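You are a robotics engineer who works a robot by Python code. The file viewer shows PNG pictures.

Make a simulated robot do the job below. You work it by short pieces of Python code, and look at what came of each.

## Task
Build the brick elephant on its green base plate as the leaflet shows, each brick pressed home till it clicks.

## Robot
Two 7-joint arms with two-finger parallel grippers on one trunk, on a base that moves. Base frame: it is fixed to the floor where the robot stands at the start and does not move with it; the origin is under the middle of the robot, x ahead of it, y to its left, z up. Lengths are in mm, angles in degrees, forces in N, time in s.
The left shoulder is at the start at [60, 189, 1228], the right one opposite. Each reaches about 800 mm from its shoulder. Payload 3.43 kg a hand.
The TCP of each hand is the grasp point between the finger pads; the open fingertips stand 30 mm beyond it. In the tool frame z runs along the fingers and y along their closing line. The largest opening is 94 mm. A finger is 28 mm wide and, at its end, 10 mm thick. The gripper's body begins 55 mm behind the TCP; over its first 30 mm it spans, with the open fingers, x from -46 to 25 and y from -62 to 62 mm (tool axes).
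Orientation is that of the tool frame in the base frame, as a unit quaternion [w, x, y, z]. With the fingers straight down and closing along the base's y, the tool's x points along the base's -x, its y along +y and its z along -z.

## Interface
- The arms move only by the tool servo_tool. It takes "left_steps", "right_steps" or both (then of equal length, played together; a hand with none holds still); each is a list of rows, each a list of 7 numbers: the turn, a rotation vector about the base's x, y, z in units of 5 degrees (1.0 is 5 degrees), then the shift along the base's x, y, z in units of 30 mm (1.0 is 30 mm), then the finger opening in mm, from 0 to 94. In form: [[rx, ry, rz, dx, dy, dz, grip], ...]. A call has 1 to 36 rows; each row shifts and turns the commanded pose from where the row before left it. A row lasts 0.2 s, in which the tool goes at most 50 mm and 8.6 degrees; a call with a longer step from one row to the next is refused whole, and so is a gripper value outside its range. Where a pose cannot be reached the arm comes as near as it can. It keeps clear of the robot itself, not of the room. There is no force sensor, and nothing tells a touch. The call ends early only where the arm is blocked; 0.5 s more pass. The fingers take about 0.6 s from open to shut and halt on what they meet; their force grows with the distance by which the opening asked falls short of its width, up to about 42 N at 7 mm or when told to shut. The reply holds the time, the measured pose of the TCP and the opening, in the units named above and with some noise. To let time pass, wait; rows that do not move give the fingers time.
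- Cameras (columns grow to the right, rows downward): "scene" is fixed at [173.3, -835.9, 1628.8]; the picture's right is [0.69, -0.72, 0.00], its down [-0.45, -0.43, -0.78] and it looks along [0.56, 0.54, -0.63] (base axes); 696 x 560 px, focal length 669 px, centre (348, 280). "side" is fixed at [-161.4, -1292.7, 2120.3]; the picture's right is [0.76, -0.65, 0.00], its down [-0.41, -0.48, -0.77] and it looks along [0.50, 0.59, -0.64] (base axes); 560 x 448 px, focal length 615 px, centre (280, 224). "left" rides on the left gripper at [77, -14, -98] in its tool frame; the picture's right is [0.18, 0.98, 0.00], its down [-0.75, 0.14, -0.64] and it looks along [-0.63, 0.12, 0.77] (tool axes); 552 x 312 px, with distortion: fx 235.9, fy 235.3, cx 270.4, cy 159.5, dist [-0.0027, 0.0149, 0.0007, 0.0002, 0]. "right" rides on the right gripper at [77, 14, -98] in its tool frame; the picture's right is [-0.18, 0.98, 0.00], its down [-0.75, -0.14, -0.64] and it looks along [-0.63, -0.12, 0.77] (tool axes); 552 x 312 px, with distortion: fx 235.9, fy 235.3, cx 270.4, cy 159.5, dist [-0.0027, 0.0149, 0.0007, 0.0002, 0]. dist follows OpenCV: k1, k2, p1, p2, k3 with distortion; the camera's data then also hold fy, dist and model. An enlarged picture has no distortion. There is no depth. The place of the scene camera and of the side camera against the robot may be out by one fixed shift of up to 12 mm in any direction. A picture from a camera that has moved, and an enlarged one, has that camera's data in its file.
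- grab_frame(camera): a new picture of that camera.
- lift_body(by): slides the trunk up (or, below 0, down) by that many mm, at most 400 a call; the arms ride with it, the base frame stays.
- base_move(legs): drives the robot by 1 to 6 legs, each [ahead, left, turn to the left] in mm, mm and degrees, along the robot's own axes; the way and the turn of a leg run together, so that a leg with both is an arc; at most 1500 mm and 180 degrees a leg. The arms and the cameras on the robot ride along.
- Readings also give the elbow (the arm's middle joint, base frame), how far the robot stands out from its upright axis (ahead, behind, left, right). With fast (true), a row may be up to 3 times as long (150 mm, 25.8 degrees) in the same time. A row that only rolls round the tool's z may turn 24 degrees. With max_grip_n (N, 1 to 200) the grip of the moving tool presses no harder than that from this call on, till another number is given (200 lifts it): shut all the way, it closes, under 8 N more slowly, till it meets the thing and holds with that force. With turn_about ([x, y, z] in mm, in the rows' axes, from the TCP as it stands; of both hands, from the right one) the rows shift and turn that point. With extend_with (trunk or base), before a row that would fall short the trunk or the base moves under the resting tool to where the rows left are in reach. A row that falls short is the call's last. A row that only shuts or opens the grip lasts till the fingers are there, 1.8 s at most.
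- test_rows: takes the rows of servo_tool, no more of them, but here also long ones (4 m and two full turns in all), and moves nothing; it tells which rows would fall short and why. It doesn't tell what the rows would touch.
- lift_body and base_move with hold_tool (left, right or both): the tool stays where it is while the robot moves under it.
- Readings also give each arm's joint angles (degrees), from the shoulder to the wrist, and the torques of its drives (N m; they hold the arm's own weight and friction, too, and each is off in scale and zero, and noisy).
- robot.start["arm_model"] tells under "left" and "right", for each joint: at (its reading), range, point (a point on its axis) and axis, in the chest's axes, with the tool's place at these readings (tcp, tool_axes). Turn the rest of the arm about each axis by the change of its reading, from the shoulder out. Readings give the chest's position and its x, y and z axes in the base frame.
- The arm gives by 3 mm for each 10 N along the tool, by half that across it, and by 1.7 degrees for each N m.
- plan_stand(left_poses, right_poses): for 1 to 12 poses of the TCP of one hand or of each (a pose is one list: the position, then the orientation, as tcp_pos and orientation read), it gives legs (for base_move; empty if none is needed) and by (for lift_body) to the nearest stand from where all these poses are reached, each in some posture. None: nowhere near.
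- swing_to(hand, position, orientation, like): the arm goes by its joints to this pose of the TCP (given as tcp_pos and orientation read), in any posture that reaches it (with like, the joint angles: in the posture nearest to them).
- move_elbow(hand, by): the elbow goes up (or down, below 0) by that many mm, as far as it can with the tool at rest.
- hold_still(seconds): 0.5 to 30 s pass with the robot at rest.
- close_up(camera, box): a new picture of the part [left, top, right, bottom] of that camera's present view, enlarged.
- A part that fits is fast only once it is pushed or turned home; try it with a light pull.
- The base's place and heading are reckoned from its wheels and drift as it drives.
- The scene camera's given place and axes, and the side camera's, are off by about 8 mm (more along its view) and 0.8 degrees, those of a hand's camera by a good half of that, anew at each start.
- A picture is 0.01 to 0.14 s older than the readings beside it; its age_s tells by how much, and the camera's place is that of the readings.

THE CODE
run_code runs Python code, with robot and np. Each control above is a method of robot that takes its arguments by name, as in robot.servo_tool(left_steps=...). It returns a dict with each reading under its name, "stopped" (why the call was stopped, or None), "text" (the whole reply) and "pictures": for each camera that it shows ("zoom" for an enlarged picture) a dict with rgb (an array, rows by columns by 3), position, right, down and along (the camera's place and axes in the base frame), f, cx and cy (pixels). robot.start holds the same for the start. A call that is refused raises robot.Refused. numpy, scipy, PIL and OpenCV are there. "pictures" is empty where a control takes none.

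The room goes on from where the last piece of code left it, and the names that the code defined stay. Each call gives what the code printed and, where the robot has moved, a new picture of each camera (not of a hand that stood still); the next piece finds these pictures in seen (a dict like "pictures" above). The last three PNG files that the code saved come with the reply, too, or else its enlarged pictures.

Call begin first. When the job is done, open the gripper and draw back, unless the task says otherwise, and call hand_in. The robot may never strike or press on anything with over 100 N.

Request:
begin()

```text
The code runs in /workdir/runs/start0.
time: 0.0
left_tcp_pos: [404.1, 89.6, 1026.4]
left_orientation: [-0.001, 0.001, 1.0, 0.0]
left_gripper_width: 93.9
left_joint angles: [-16.1, 22.2, 25.8, 104.5, 0.1, 27.5, 16.0]
left_joint torques: [0.71, -11.43, -7.64, -3.01, -0.05, 0.06, 0.03]
left_elbow: [254.5, 133.5, 1453.2]
right_tcp_pos: [313.4, -156.0, 1105.3]
right_orientation: [-0.001, 0.0, 1.0, -0.001]
right_gripper_width: 94.0
right_joint angles: [-7.5, -4.7, 27.4, 124.8, 0.0, 32.6, 7.5]
right_joint torques: [0.13, -6.01, -7.24, -3.37, -0.02, -0.01, -0.03]
right_elbow: [140.9, -177.5, 1518.0]
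trunk travel left (down, up): [-800.0, 190.0]
robot x, y, heading: [0.0, -2.5, 0.0]
stands out: [454.0, 230.0, 270.0, 263.0]
chest position: [1.9, 0.2, 1227.9]
chest axes: [[1.0, 0.0, -0.0011], [0.0, 1.0, 0.0002], [0.0011, -0.0002, 1.0]]
at 0 s; pictures: scene, right, left, side
```

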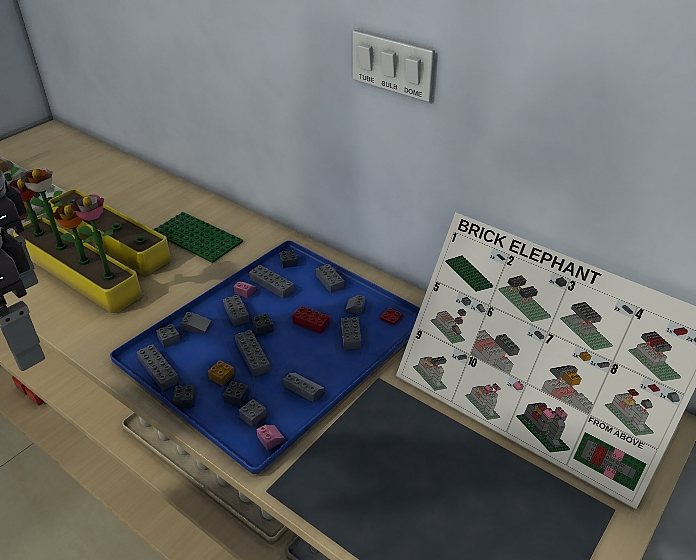

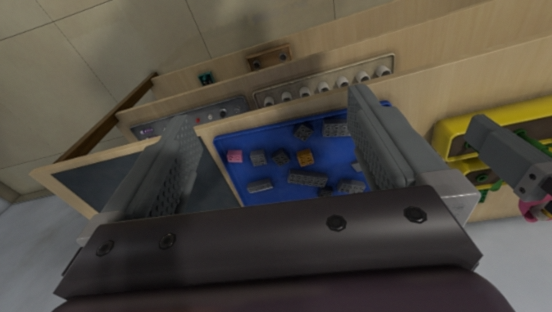

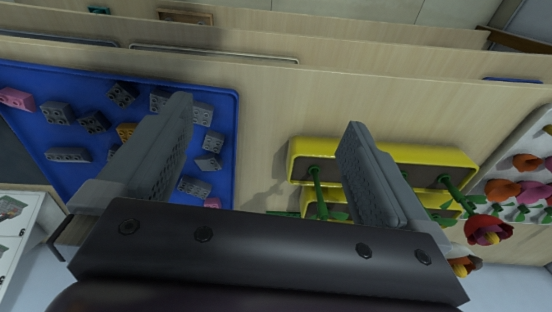

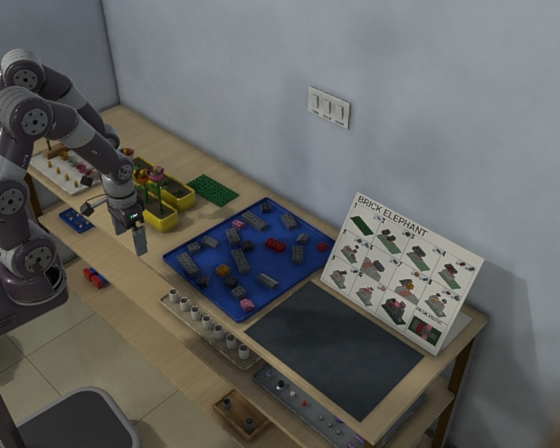

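```python
from PIL import Image
import cv2, json
def save(p, name):
    Image.fromarray(np.asarray(p['rgb']).astype(np.uint8)).save(name)
r=robot.close_up(camera='scene', box=[390,200,696,520])
print(r['text']); 
p=r['pictures']['zoom']; print({k:(v if k!='rgb' else v.shape) for k,v in p.items()})
save(p,'leaf.png')
print(robot.start.keys())
print(robot.start['arm_model'])
```

```text
1.75 times; it has an f, cx and cy of its own
{'position': array([ 173.3, -835.9, 1628.8]), 'right': array([ 0.6911, -0.7228,  0.    ]), 'down': array([-0.4543, -0.4343, -0.7778]), 'along': array([ 0.5622,  0.5375, -0.6285]), 'f': 1171.1, 'cx': 87.0, 'cy': 140.0, 'age_s': 0.042, 'rgb': (560, 696, 3)}
dict_keys(['stopped', 'text', 'time', 'left_tcp_pos', 'left_orientation', 'left_gripper_width', 'left_joint angles', 'left_joint torques', 'left_elbow', 'right_tcp_pos', 'right_orientation', 'right_gripper_width', 'right_joint angles', 'right_joint torques', 'right_elbow', 'trunk travel left (down, up)', 'robot x, y, heading', 'stands out', 'chest position', 'chest axes', 'pictures', 'arm_model'])
{'left': {'at': [-16.09, 22.21, 25.78, 104.48, 0.08, 27.53, 16.01], 'range': [[-129.0, 129.0], [-18.0, 155.0], [-26.0, 95.0], [2.0, 147.0], [-164.0, 164.0], [-115.0, 55.0], [-172.0, 172.0]], 'point': [[58.7, 189.1, -99.6], [58.6, 189.1, 0.4], [116.1, 172.5, 147.5], [251.6, 133.4, 228.1], [319.7, 113.8, 167.5], [401.6, 90.1, 4.5], [401.6, 90.1, -65.5]], 'axis': [[-0.0011, 0.0002, 1.0], [0.2772, 0.9608, 0.0001], [0.2772, 0.9608, 0.0001], [0.2772, 0.9608, 0.0001], [-0.4452, 0.1284, 0.8862], [0.2761, 0.9611, -0.0005], [-0.0011, 0.0008, 1.0]], 'slides': [False, False, False, False, False, False, False], 'tcp': [401.8, 90.0, -200.5], 'tool_axes': [[-1.0, 0.0003, -0.0011], [0.0003, 1.0, -0.0008], [0.0011, -0.0008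, -1.0]]}, 'right': {'at': [-7.53, -4.75, 27.39, 124.77, -0.02, 32.58, 7.55], 'range': [[-129.0, 129.0], [-18.0, 155.0], [-26.0, 95.0], [2.0, 147.0], [-164.0, 164.0], [-115.0, 55.0], [-172.0, 172.0]], 'point': [[58.7, -188.6, -99.5], [58.6, -188.6, 0.5], [45.4, -190.2, 158.7], [137.6, -178.0, 292.0], [212.8, -168.1, 237.8], [311.2, -155.1, 83.0], [311.3, -155.2, 13.0]], 'axis': [[0.0011, -0.0002, -1.0], [-0.131, 0.9914, -0.0004], [-0.131, 0.9914, -0.0004], [-0.131, 0.9914, -0.0004], [0.5349, 0.0704, -0.842], [-0.1313, 0.9913, -0.0005], [0.0013, -0.0004, -1.0]], 'slides': [False, False, False, False, False, False, False], 'tcp': [311.4, -155.2, -122.0], 'tool_axes': [[-1.0, 0.0, -0.0013], [0.0, 1.0, -0.0004], [0.0013, -0.0004, -1.0]]}}
at 0 s; pictures: leaf.png
```

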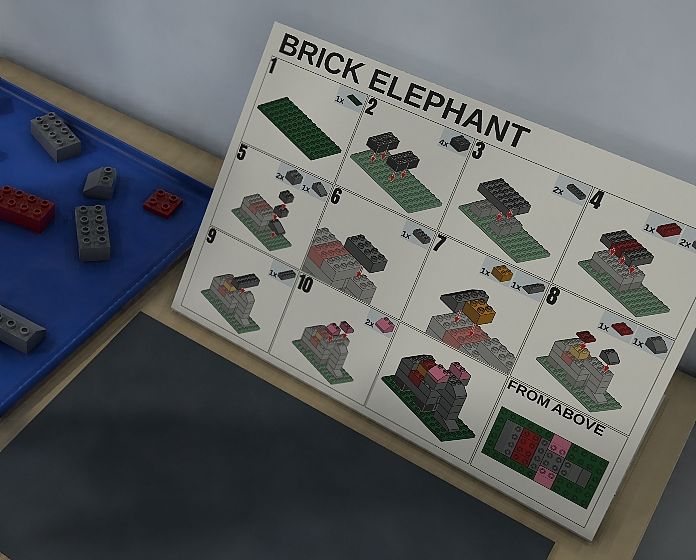

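```python
def zoom(cam, box, name=None):
    r=robot.close_up(camera=cam, box=[int(b) for b in box])
    p=r['pictures']['zoom']
    if name: save(p,name)
    return p
P={}
for n,b in dict(a=[440,225,556,318],b=[500,245,616,338],c=[585,275,696,368]).items():
    P[n]=zoom('scene',b,f'z{n}.png')
```

```text
at 0 s; pictures: za.png, zb.png, zc.png
```

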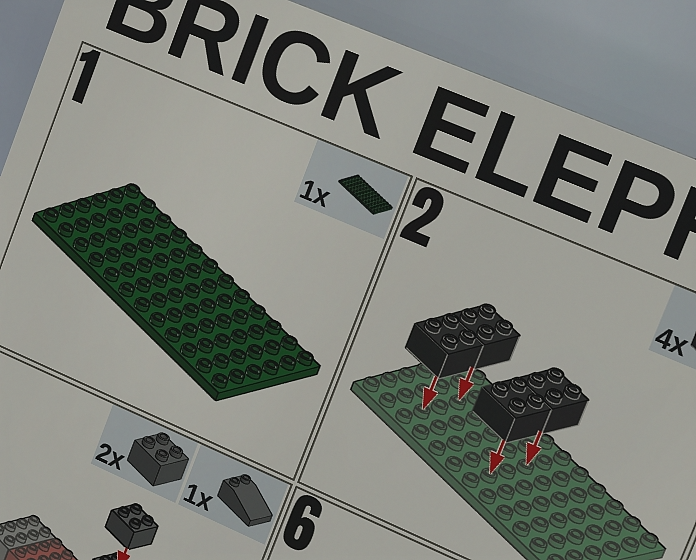

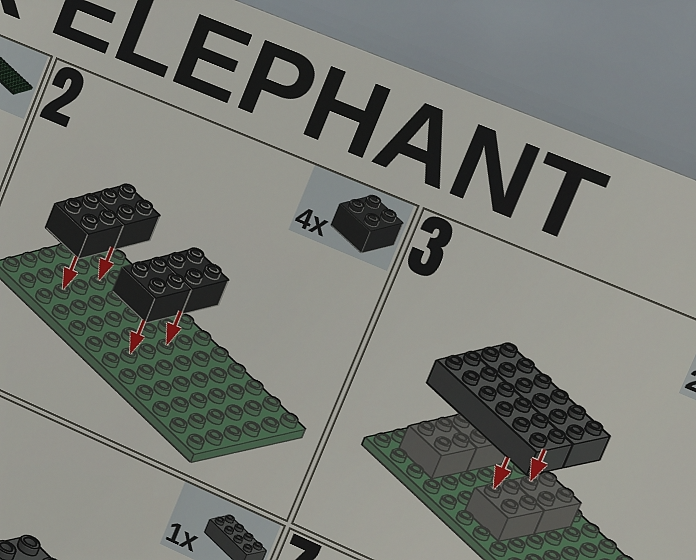

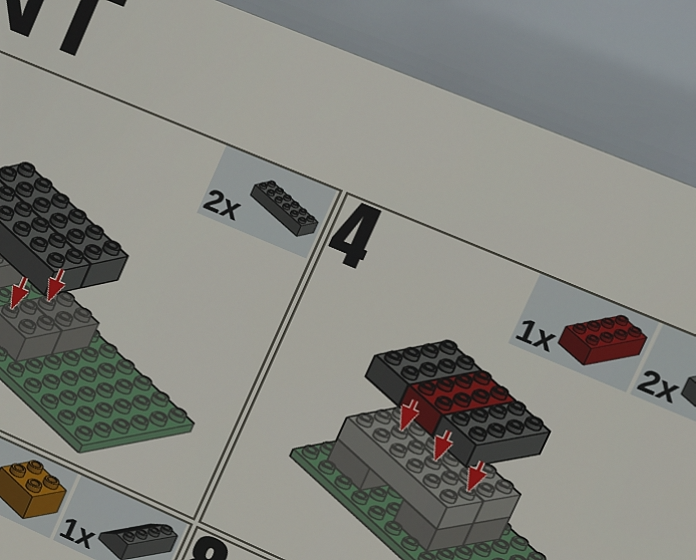

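```python
S=6
x0,y0,x1,y1=390,200,696,520
mos=np.zeros(((y1-y0)*S,(x1-x0)*S,3),np.uint8)
base=robot.start['pictures']['scene']
for bx in [390,485,580]:
    for by in [200,276,352,427]:
        p=zoom('scene',[bx,by,bx+116,by+93])
        s=p['f']/base['f']
        # map mosaic px -> zoom px
        ys,xs=np.mgrid[0:mos.shape[0],0:mos.shape[1]].astype(np.float32)
        u=(xs+0.5)/S+x0; v=(ys+0.5)/S+y0
        mu=(u-base['cx'])*s+p['cx']-0.5; mv=(v-base['cy'])*s+p['cy']-0.5
        w=cv2.remap(p['rgb'],mu.astype(np.float32),mv.astype(np.float32),cv2.INTER_LINEAR)
        m=(mu>1)&(mu<p['rgb'].shape[1]-2)&(mv>1)&(mv<p['rgb'].shape[0]-2)
        mos[m]=w[m]
Image.fromarray(mos).save('mos.png')
print(mos.shape, s)
```

```text
(1920, 1836, 3) 6.000149432157801
at 0 s; pictures: mos.png
```

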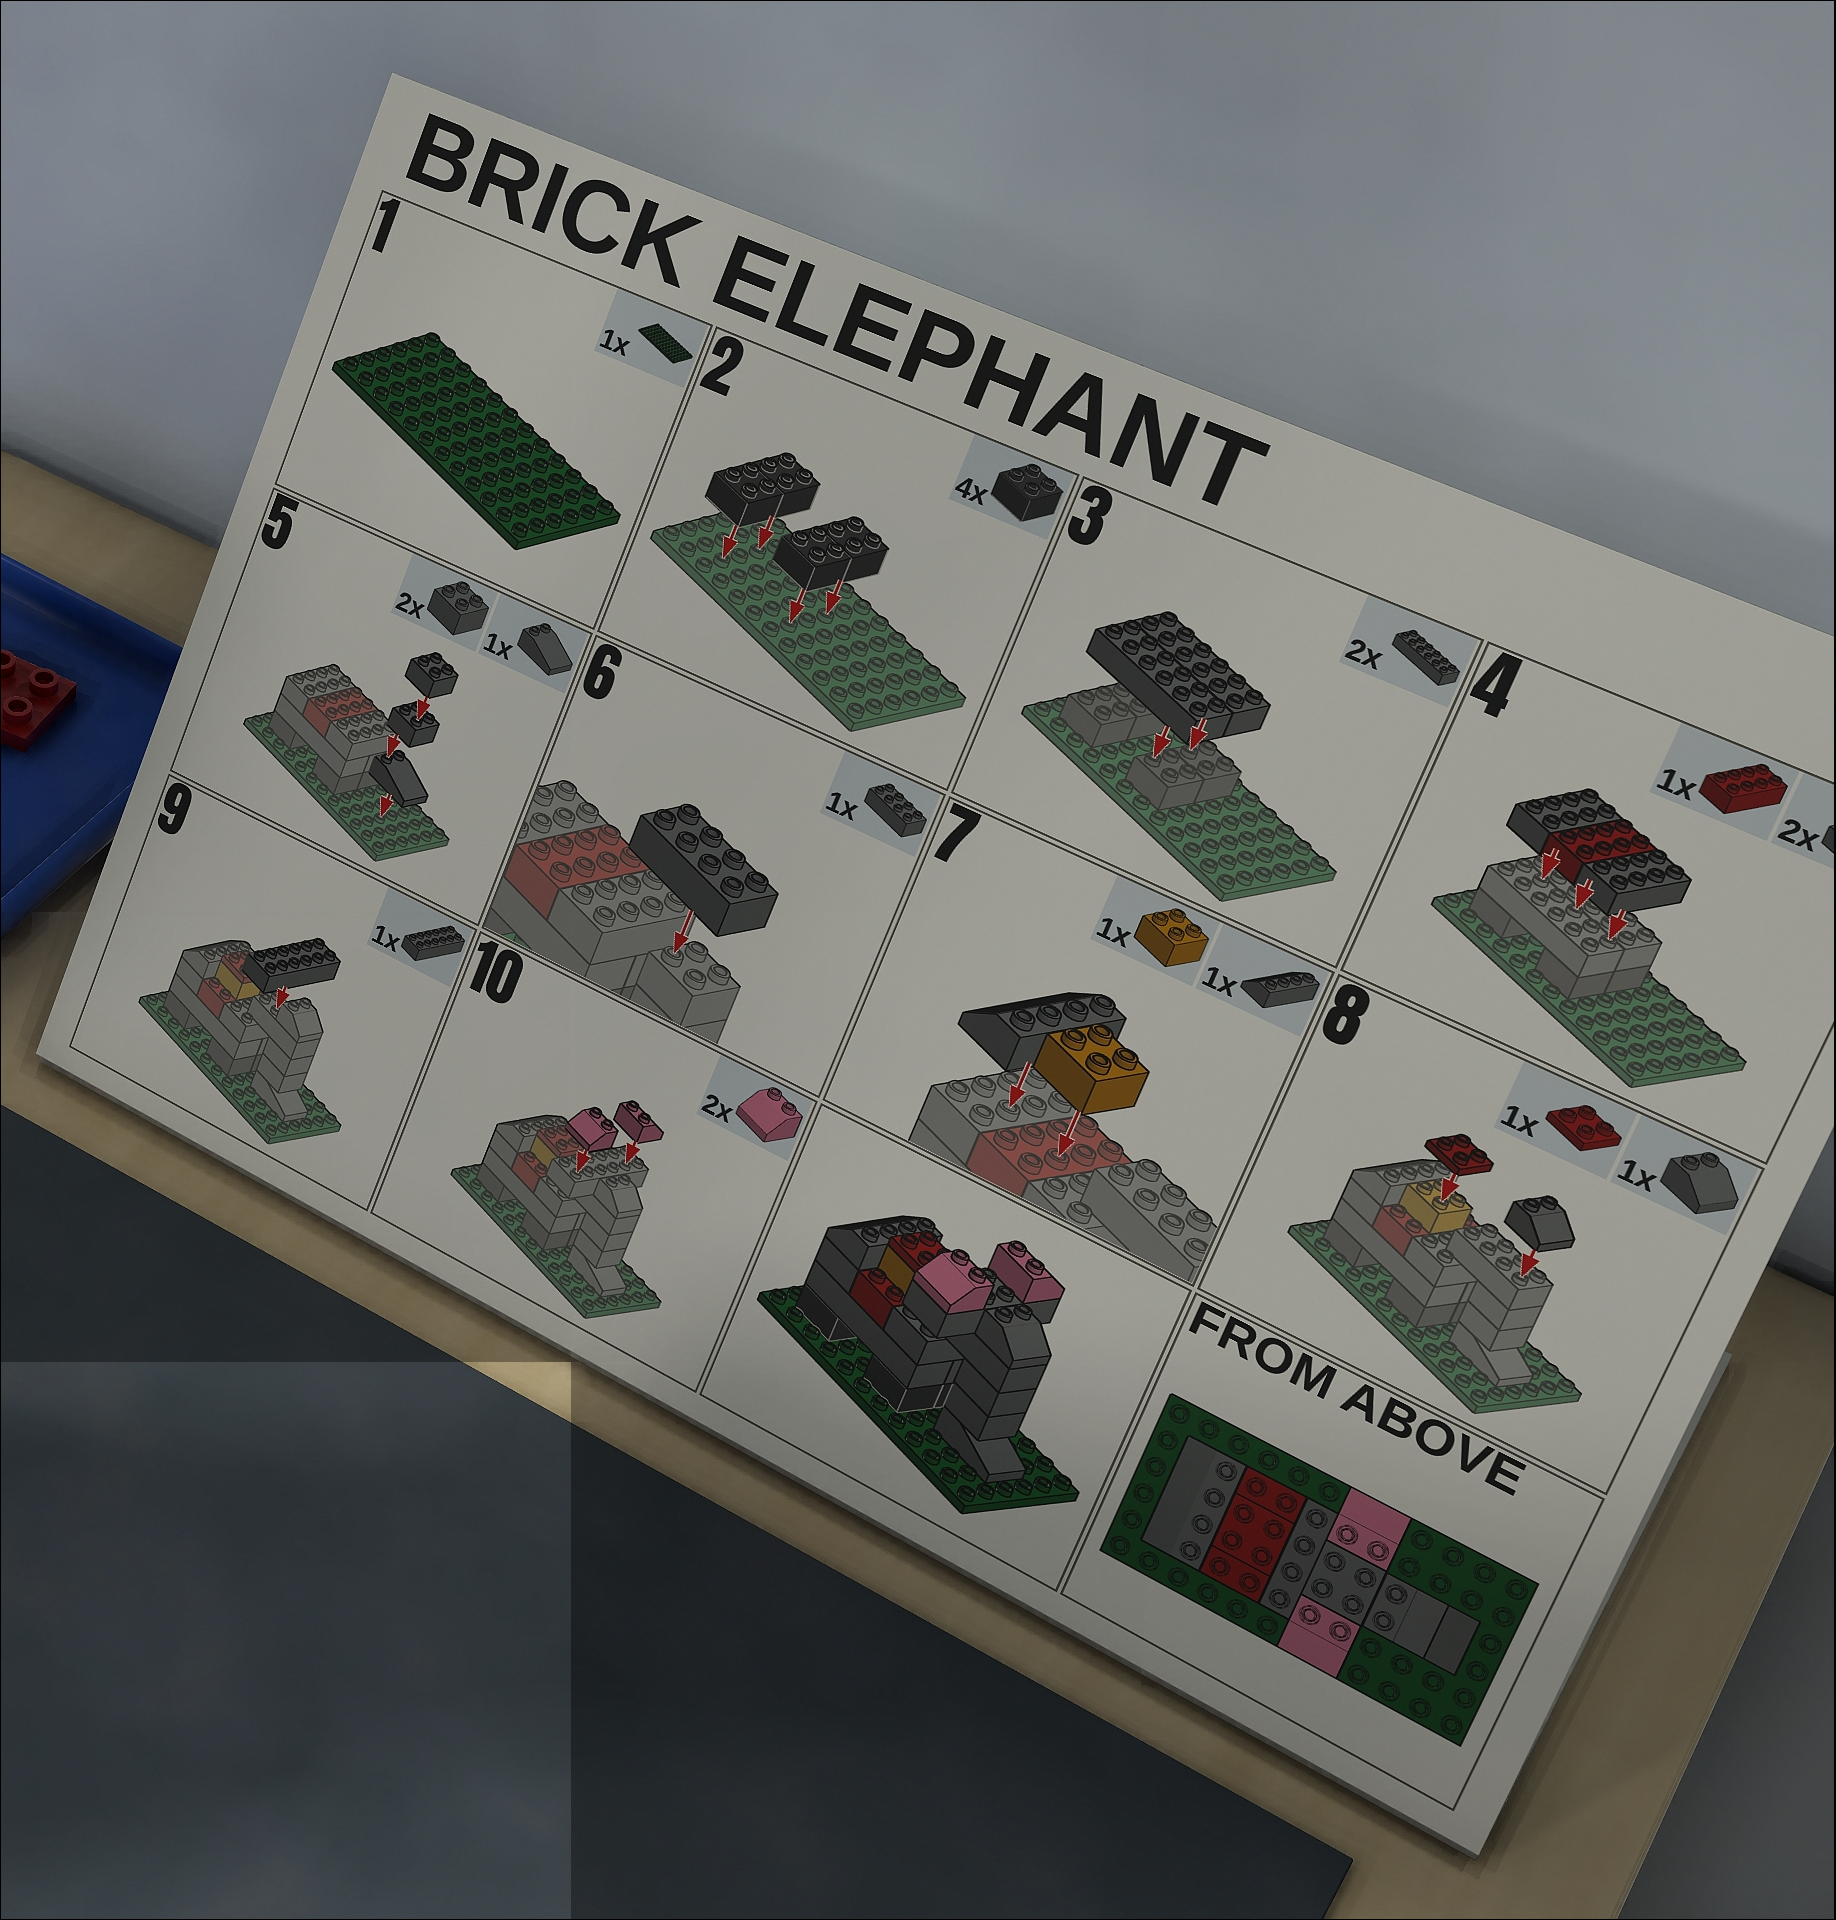

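```python
W,H=800,760
src=np.float32([[382,191],[70,1046],[1454,1809],[1483,641]])
dst=np.float32([[0,0],[0,3*H],[4*W,3*H],[3*W,0]])
Hm=cv2.getPerspectiveTransform(src,dst)
rect=cv2.warpPerspective(mos,Hm,(4*W,3*H),flags=cv2.INTER_CUBIC)
rect=np.clip((rect/255.)**0.7*290,0,255).astype(np.uint8)
Image.fromarray(rect[0:H,W:4*W]).resize((1920,608)).save('r1.png')
Image.fromarray(rect[H:2*H,0:2*W]).save('r2.png')
Image.fromarray(rect[H:2*H,2*W:4*W]).save('r3.png')
```

```text
at 0 s; pictures: r1.png, r2.png, r3.png
```

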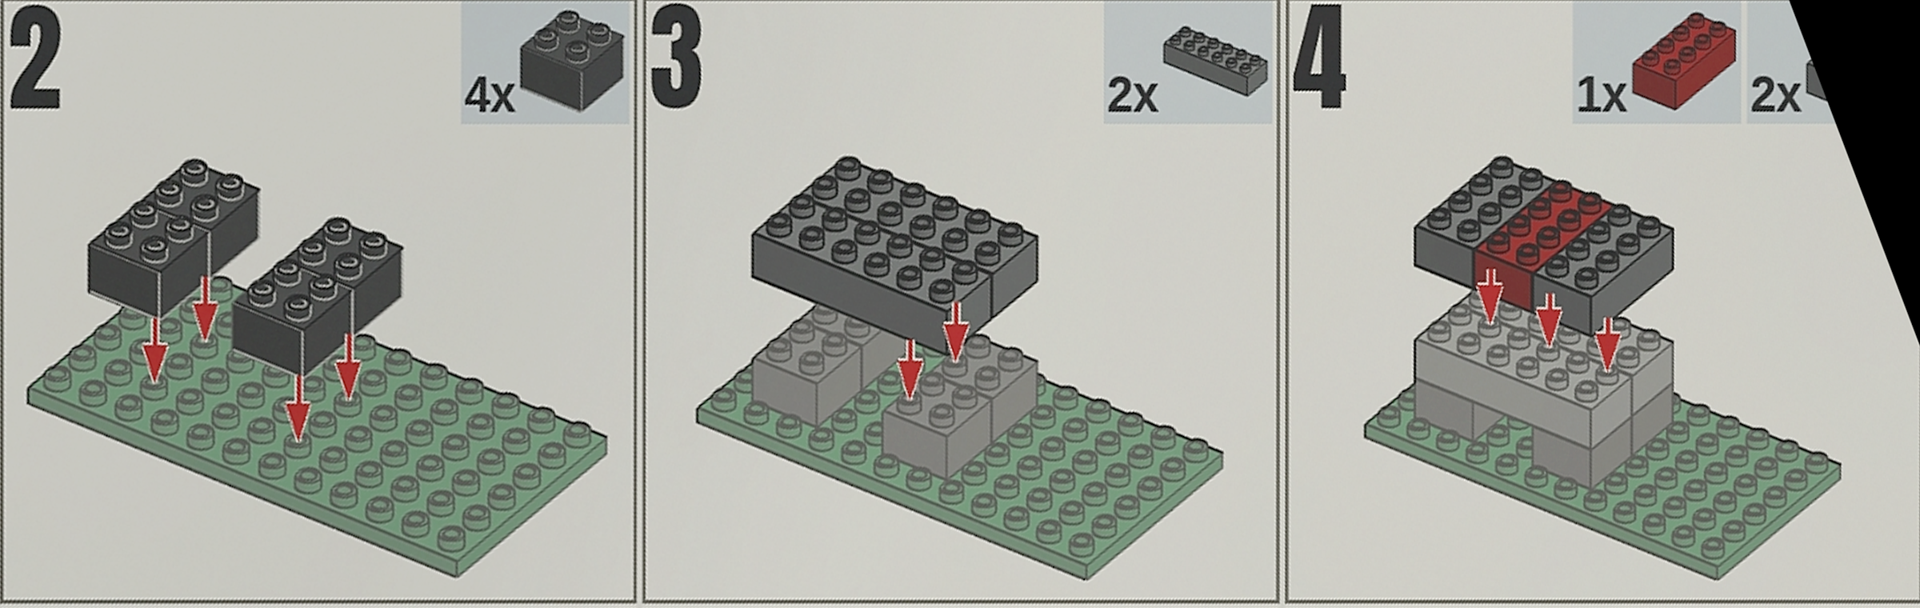

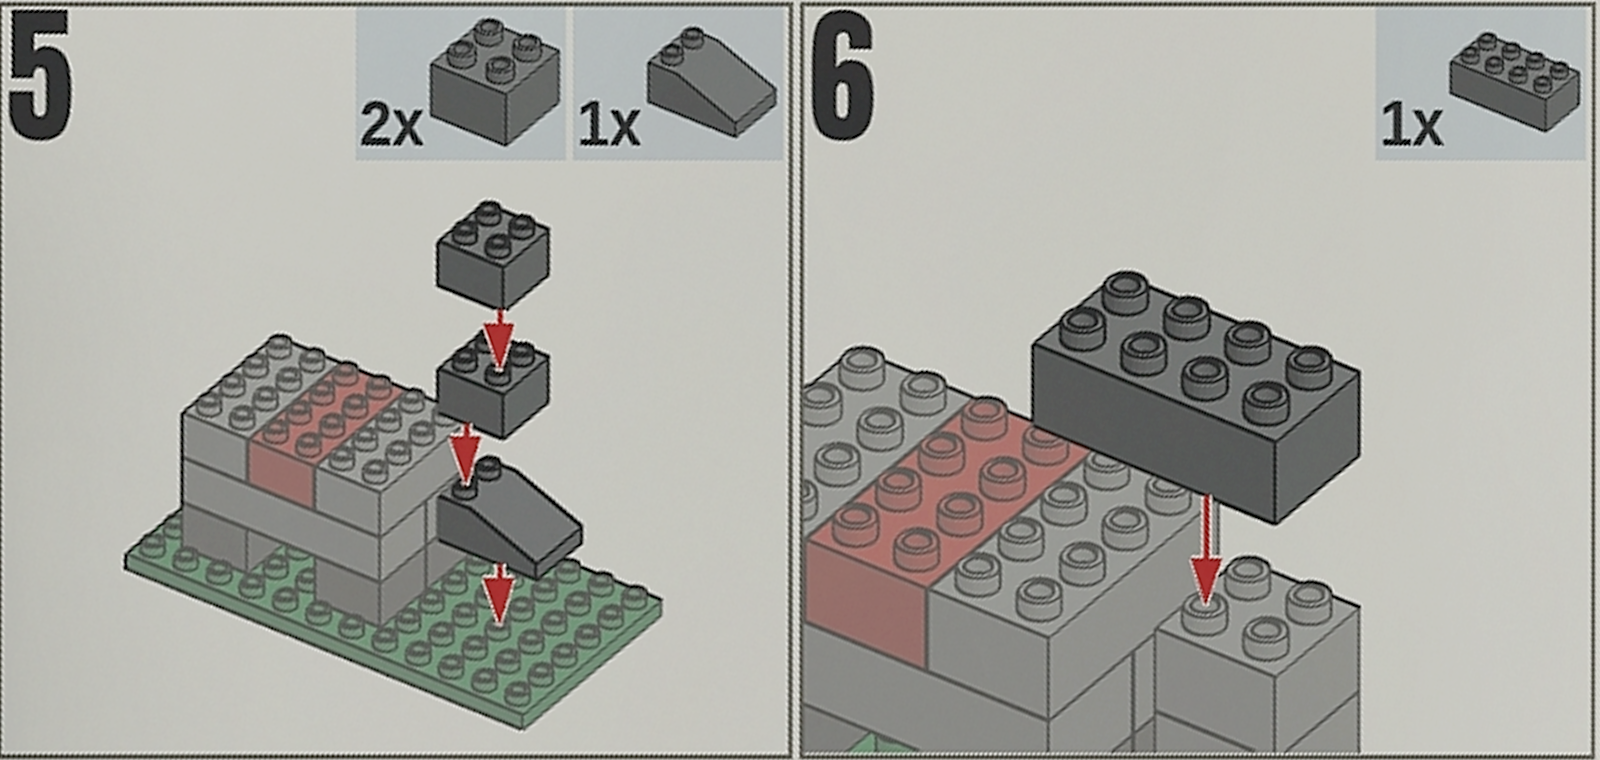

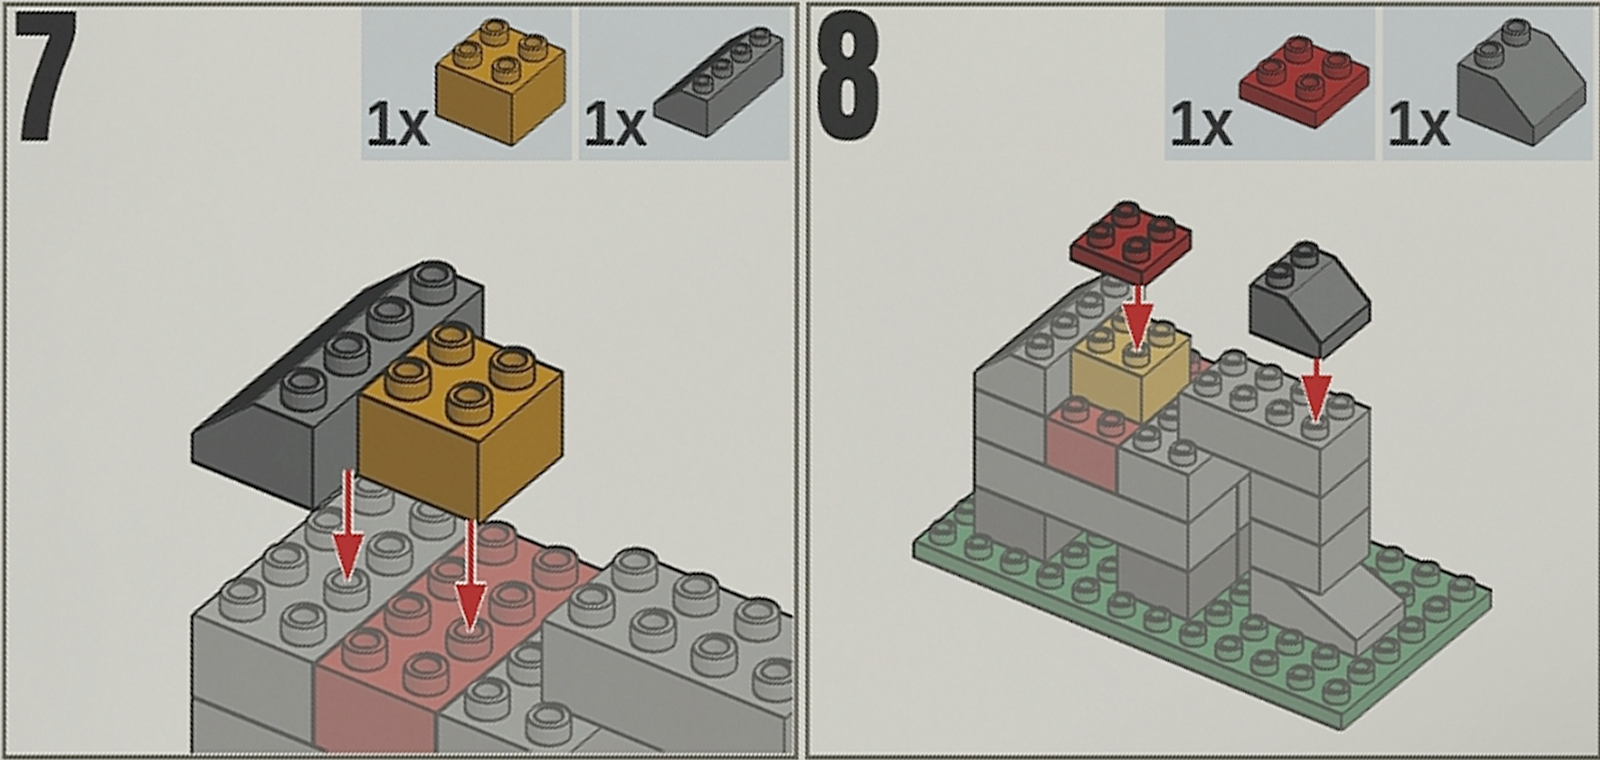

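```python
Image.fromarray(rect[2*H:3*H,0:2*W]).save('r4.png')
Image.fromarray(rect[2*H:3*H,2*W:4*W]).save('r5.png')
def mosaic(cam,x0,y0,x1,y1,S=6):
    base=robot.start['pictures'][cam]
    Wb,Hb=base['rgb'].shape[1],base['rgb'].shape[0]
    bw,bh=Wb//6,Hb//6
    out=np.zeros(((y1-y0)*S,(x1-x0)*S,3),np.uint8)
    nx=int(np.ceil((x1-x0)/(bw-4))); ny=int(np.ceil((y1-y0)/(bh-4)))
    ys,xs=np.mgrid[0:out.shape[0],0:out.shape[1]].astype(np.float32)
    for i in range(nx):
        for j in range(ny):
            bx=min(max(x0-2+i*(bw-4),0),Wb-bw); by=min(max(y0-2+j*(bh-4),0),Hb-bh)
            p=zoom(cam,[bx,by,bx+bw,by+bh])
            s=p['f']/base['f']
            u=(xs+0.5)/S+x0; v=(ys+0.5)/S+y0
            mu=(u-base['cx'])*s+p['cx']-0.5; mv=(v-base['cy'])*s+p['cy']-0.5
            w=cv2.remap(p['rgb'],mu.astype(np.float32),mv.astype(np.float32),cv2.INTER_LINEAR)
            m=(mu>1)&(mu<p['rgb'].shape[1]-2)&(mv>1)&(mv<p['rgb'].shape[0]-2)
            out[m]=w[m]
    return out
tr=mosaic('scene',100,205,430,480)
Image.fromarray(tr).save('tray.png')
```

```text
at 0 s; pictures: r4.png, r5.png, tray.png
```

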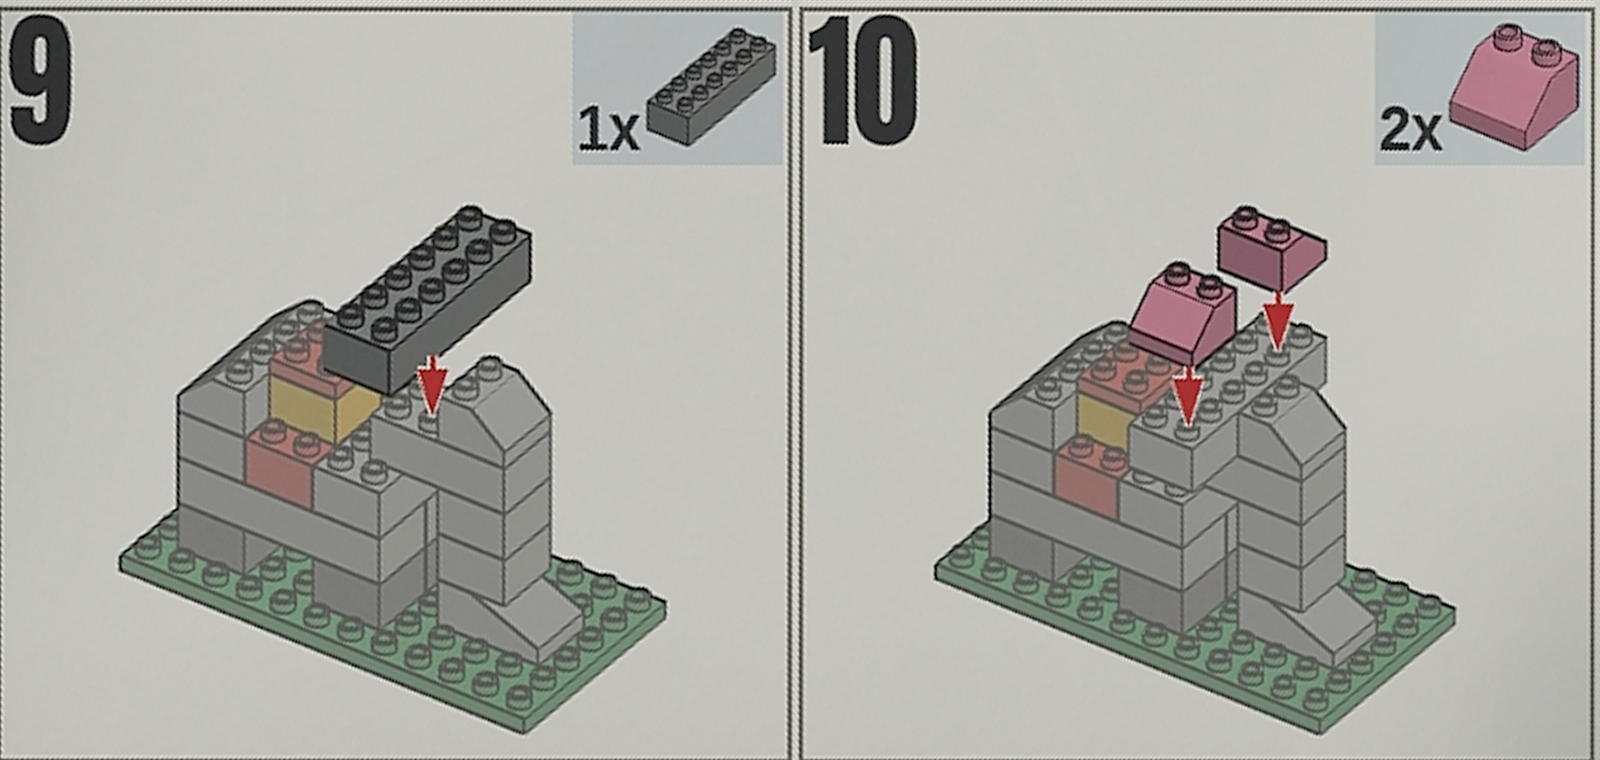

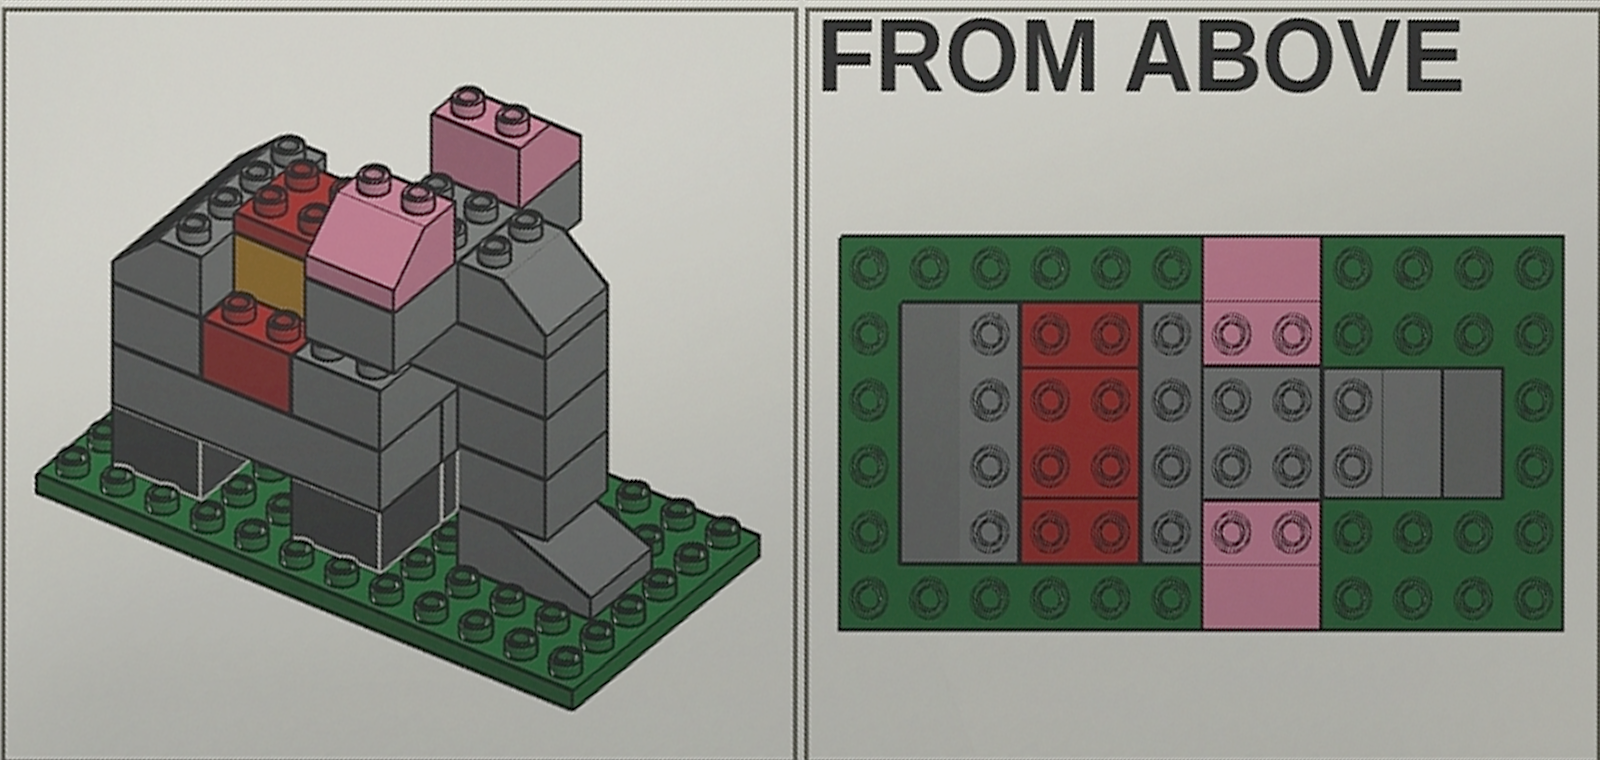

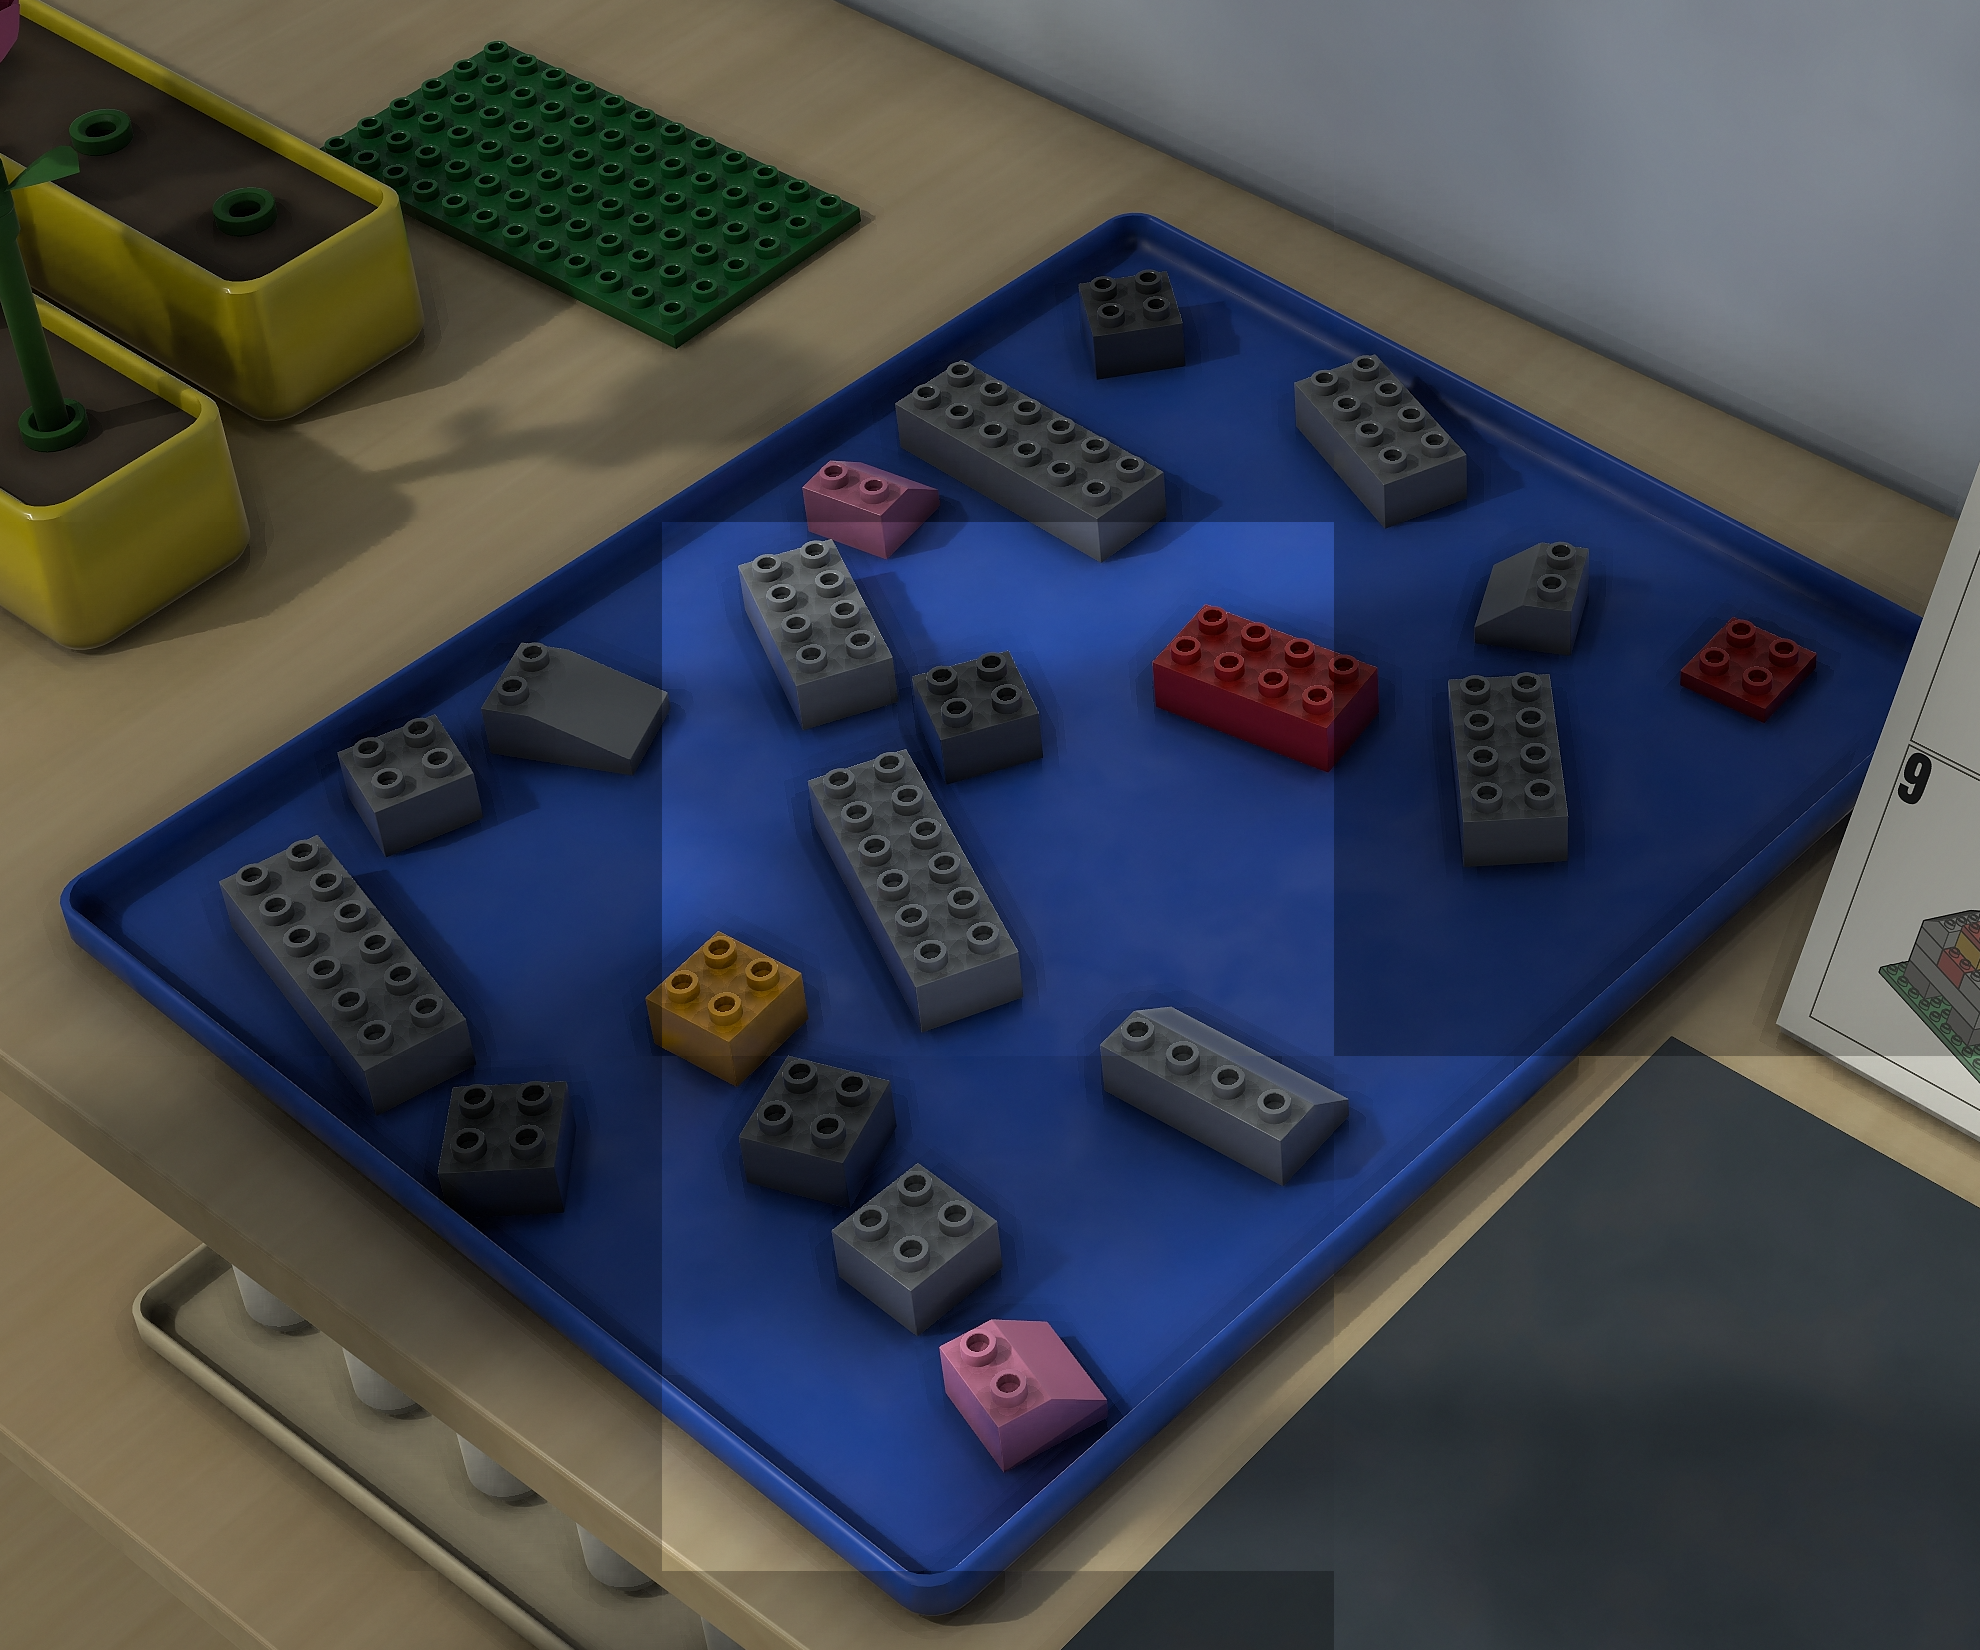

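```python
sd=mosaic('side',150,150,350,330)
Image.fromarray(sd).save('side.png')
def ray(p,u,v):
    d=p['along']+p['right']*(u-p['cx'])/p['f']+p['down']*(v-p['cy'])/p['f']
    return np.array(p['position']),d/np.linalg.norm(d)
def onz(p,u,v,z):
    o,d=ray(p,u,v); return o+d*(z-o[2])/d[2]
def tri(rs):
    A=np.zeros((3,3));b=np.zeros(3)
    for o,d in rs:
        M=np.eye(3)-np.outer(d,d);A+=M;b+=M@o
    x=np.linalg.solve(A,b)
    return x,[np.linalg.norm(np.cross(x-o,d)) for o,d in rs]
sc=robot.start['pictures']['scene']; si=robot.start['pictures']['side']
print({k:v for k,v in robot.start['pictures']['left'].items() if k!='rgb'})
L=robot.start['pictures']['left'];R=robot.start['pictures']['right']
# pink near slope, orange brick
print(tri([ray(sc,100+1000/6,205+1370/6),ray(L,12,95),ray(R,234,155)]))
print(tri([ray(sc,100+722/6,205+985/6),ray(R,306,156)]))
for z in [780,800,820,840]:
    a=onz(sc,100+497/6,205+48/6,z);b=onz(sc,100+829/6,205+202/6,z);c=onz(sc,100+672/6,205+308/6,z)
    print(z,a,b,c,np.linalg.norm(a-b)/11,np.linalg.norm(c-b)/5)
```

```text
{'position': array([ 327.5,   75.8, 1123.1]), 'right': array([-1.838e-01,  9.830e-01, -6.000e-04]), 'down': array([0.755 , 0.1415, 0.6402]), 'along': array([ 0.6294,  0.1172, -0.7682]), 'f': 235.9, 'cx': 270.4, 'cy': 159.5, 'fy': 235.3, 'dist': array([-0.0027,  0.0149,  0.0007,  0.0002,  0.    ]), 'model': 'radial', 'age_s': 0.045}
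(array([ 558.60273357, -286.55616334,  781.63127772]), [np.float64(6.917257417934088), np.float64(4.307706091421354), np.float64(2.752434598136075)])
(array([ 597.89748091, -122.20323839,  777.66542833]), [np.float64(5.128782167315819), np.float64(5.128782167315943)])
780 [847.11556368 334.69240454 780.        ] [870.56761664 162.77930822 780.        ] [791.64060303 152.38124866 780.        ] 15.773214944830938 15.92180030032921
800 [831.23866538 307.11011414 800.        ] [854.1381252  139.24775053 800.        ] [777.0708433  129.09469709 800.        ] 15.401555780249625 15.546640067050953
820 [815.36176709 279.52782374 820.        ] [837.70863376 115.71619285 820.        ] [762.50108356 105.80814552 820.        ] 15.029896615668326 15.171479833772645
840 [799.48486879 251.94553334 840.        ] [821.27914232  92.18463516 840.        ] [747.93132383  82.52159395 840.        ] 14.658237451086984 14.796319600494437
at 0 s; pictures: side.png
```

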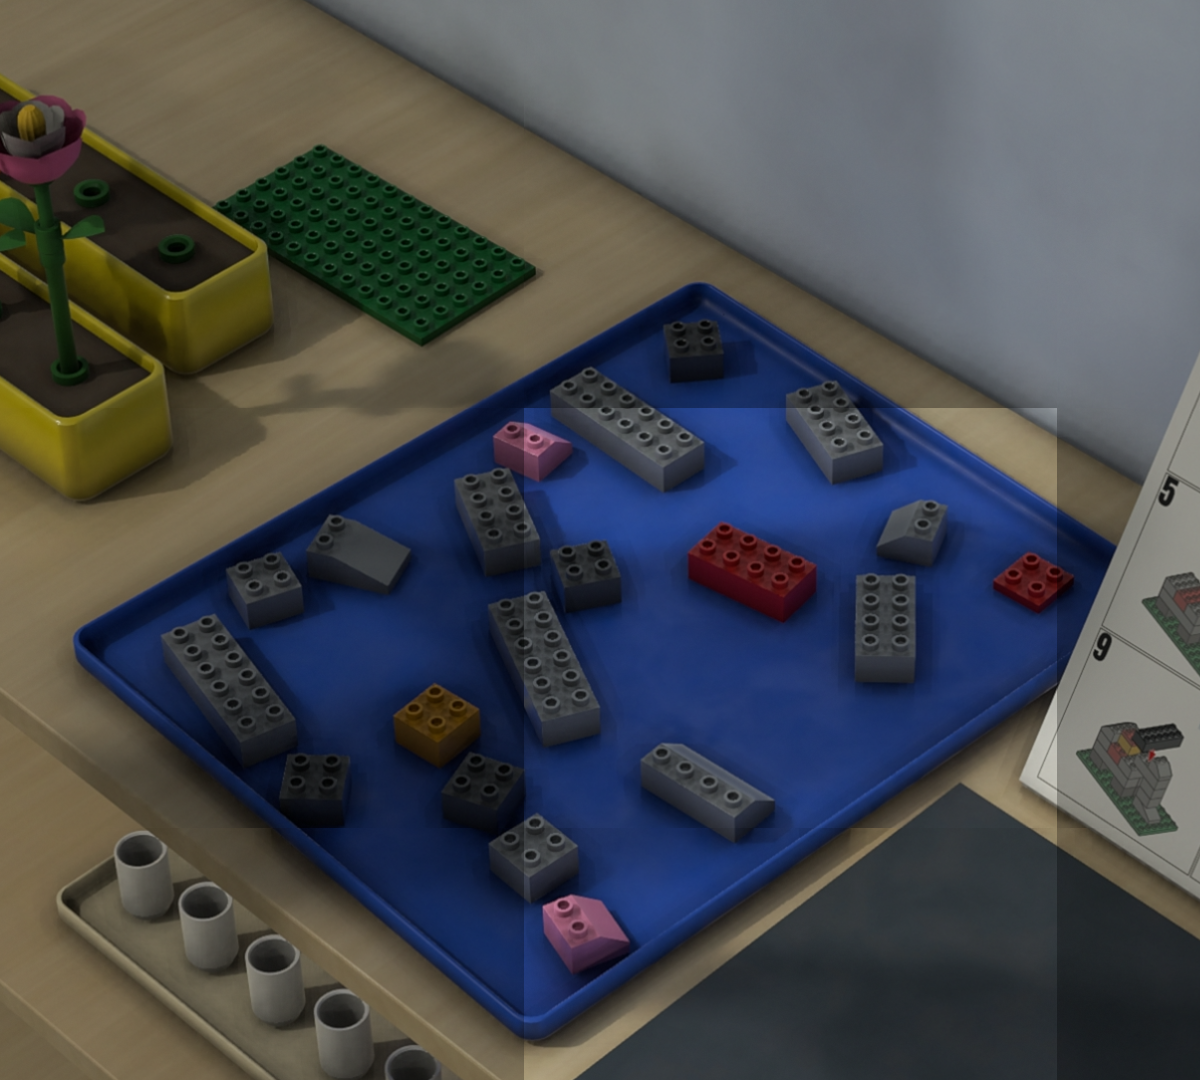

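```python
np.set_printoptions(precision=1,suppress=True,linewidth=150)
def m2(u,v): return (100+u/6,205+v/6)
zt=757
for n,(u,v) in dict(trayFL=(65,900),trayFR=(935,1600),trayBL=(1135,215),plateR=(860,220),plateN=(676,346),pl1=(420,340),pl2=(270,420),pl3=(248,550),pl4=(80,650),wall1=(840,0),wall2=(1950,515),matBL=(1672,1038),leafBL=(1778,1025)).items():
    print(n,onz(sc,*m2(u,v),zt))
for n,(u,v) in dict(matFL=(267,491),matBR=(615,510),leafBR=(637,508),tableedge=(0,380),tableedge2=(260,520)).items():
    print(n,onz(sc,u,v,zt))
print('flower pink',tri([ray(sc,88,205),ray(si,150+35/6,150+130/6)]))
print('leaf TL',tri([ray(sc,455.5,212),ray(si,358,193)]))
for n,(u,v) in dict(matFR=(365,415),matBR=(423,353),tabR=(487,320),tabFR=(372,437)).items():
    print(n,onz(si,u,v,zt))
br=dict(D1=(1130,295),D2=(973,688),D3=(501,1118),D4=(814,1101),A=(1027,430),B=(910,857),C=(338,942),G1=(1378,410),G2=(812,603),G3=(1506,740),RED=(1264,658),g1=(403,753),g2=(913,1218),S3=(570,690),S2=(1530,580),S4=(1220,1070),OR=(722,976),RP=(1749,655),P1=(870,480),P2=(1020,1365))
for n,(u,v) in br.items(): print(n,onz(sc,*m2(u,v),zt+25))
```

```text
trayFL [497.8  71.6 757. ]
trayFR [ 518.3 -310.9  757. ]
trayBL [962.9 100.9 757. ]
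plateR [890.1 172.5 757. ]
plateN [795.5 160.  757. ]
pl1 [734.4 229.  757. ]
pl2 [671.7 228.1 757. ]
pl3 [627.4 173.2 757. ]
pl4 [561.6 169.3 757. ]
wall1 [981.1 296.  757. ]
wall2 [1036.  -227.6  757. ]
matBL [ 792.6 -318.3  757. ]
leafBL [ 817.9 -337.4  757. ]
matFL [ 507.9 -348.9  757. ]
matBR [ 836.8 -738.7  757. ]
leafBR [ 862.  -760.4  757. ]
tableedge [331.2 157.3 757. ]
tableedge2 [ 469.6 -377.8  757. ]
flower pink (array([614.4, 262.8, 946.9]), [np.float64(5.985388663601707), np.float64(5.985388663601884)])
leaf TL (array([ 979.7, -313.3, 1013.8]), [np.float64(1.2523793778511154), np.float64(1.2523793778512011)])
matFR [ 580.8 -751.6  757. ]
matBR [ 846.7 -719.7  757. ]
tabR [1084.3 -762.9  757. ]
tabFR [ 549.  -805.4  757. ]
D1 [906.4  39.5 782. ]
D2 [733.9 -77.1 782. ]
D3 [ 527.2 -117.6  782. ]
D4 [ 591.3 -175.6  782. ]
A [831.    8.2 782. ]
B [ 672.1 -120.6  782. ]
C [534.3 -27.1 782. ]
G1 [920.6 -69.8 782. ]
G2 [724.7  -9.  782. ]
G3 [ 831.9 -213.9  782. ]
RED [ 806.5 -132.8  782. ]
g1 [593.7  26.7 782. ]
g2 [ 583.3 -228.1  782. ]
S3 [646.3  13.2 782. ]
S2 [ 891.9 -167.6  782. ]
S4 [ 677.7 -249.2  782. ]
OR [ 603.2 -118.8  782. ]
RP [ 913.3 -242.4  782. ]
P1 [777.3  25.8 782. ]
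P2 [ 570.7 -286.5  782. ]
at 0 s; pictures: none, as the robot has not moved
```

```python
qd=[0,0,1,0]
for hand,pos in [('left',[835,250,800]),('left',[880,330,900]),('left',[906,40,795]),('right',[920,-70,795]),('right',[913,-242,795]),('right',[680,-540,795]),('right',[530,-117,795])]:
    r=robot.plan_stand(**{hand+'_poses':[pos+qd]})
    print(hand,pos,r['text'])
p=zoom('side',[0,170,350,448],'s1.png')
p=zoom('side',[0,30,280,254],'s2.png')
```

```text
left [835, 250, 800] legs: [[150.0, 150.0, 0.0], [0.0, 0.0, -60.0]]
by: -200.0
left [880, 330, 900] legs: [[150.0, 225.0, 0.0], [0.0, 0.0, -60.0]]
by: -100.0
left [906, 40, 795] legs: [[225.0, 75.0, 0.0], [0.0, 0.0, -90.0]]
by: -200.0
right [920, -70, 795] legs: [[225.0, -75.0, 0.0], [0.0, 0.0, 90.0]]
by: -200.0
right [913, -242, 795] legs: [[225.0, -300.0, 0.0], [0.0, 0.0, 90.0]]
by: -200.0
right [680, -540, 795] legs: [[225.0, -225.0, 0.0]]
by: 0.0
right [530, -117, 795] legs: [[75.0, 0.0, 0.0]]
by: 0.0
at 0 s; pictures: scene, side, s1.png, s2.png
```

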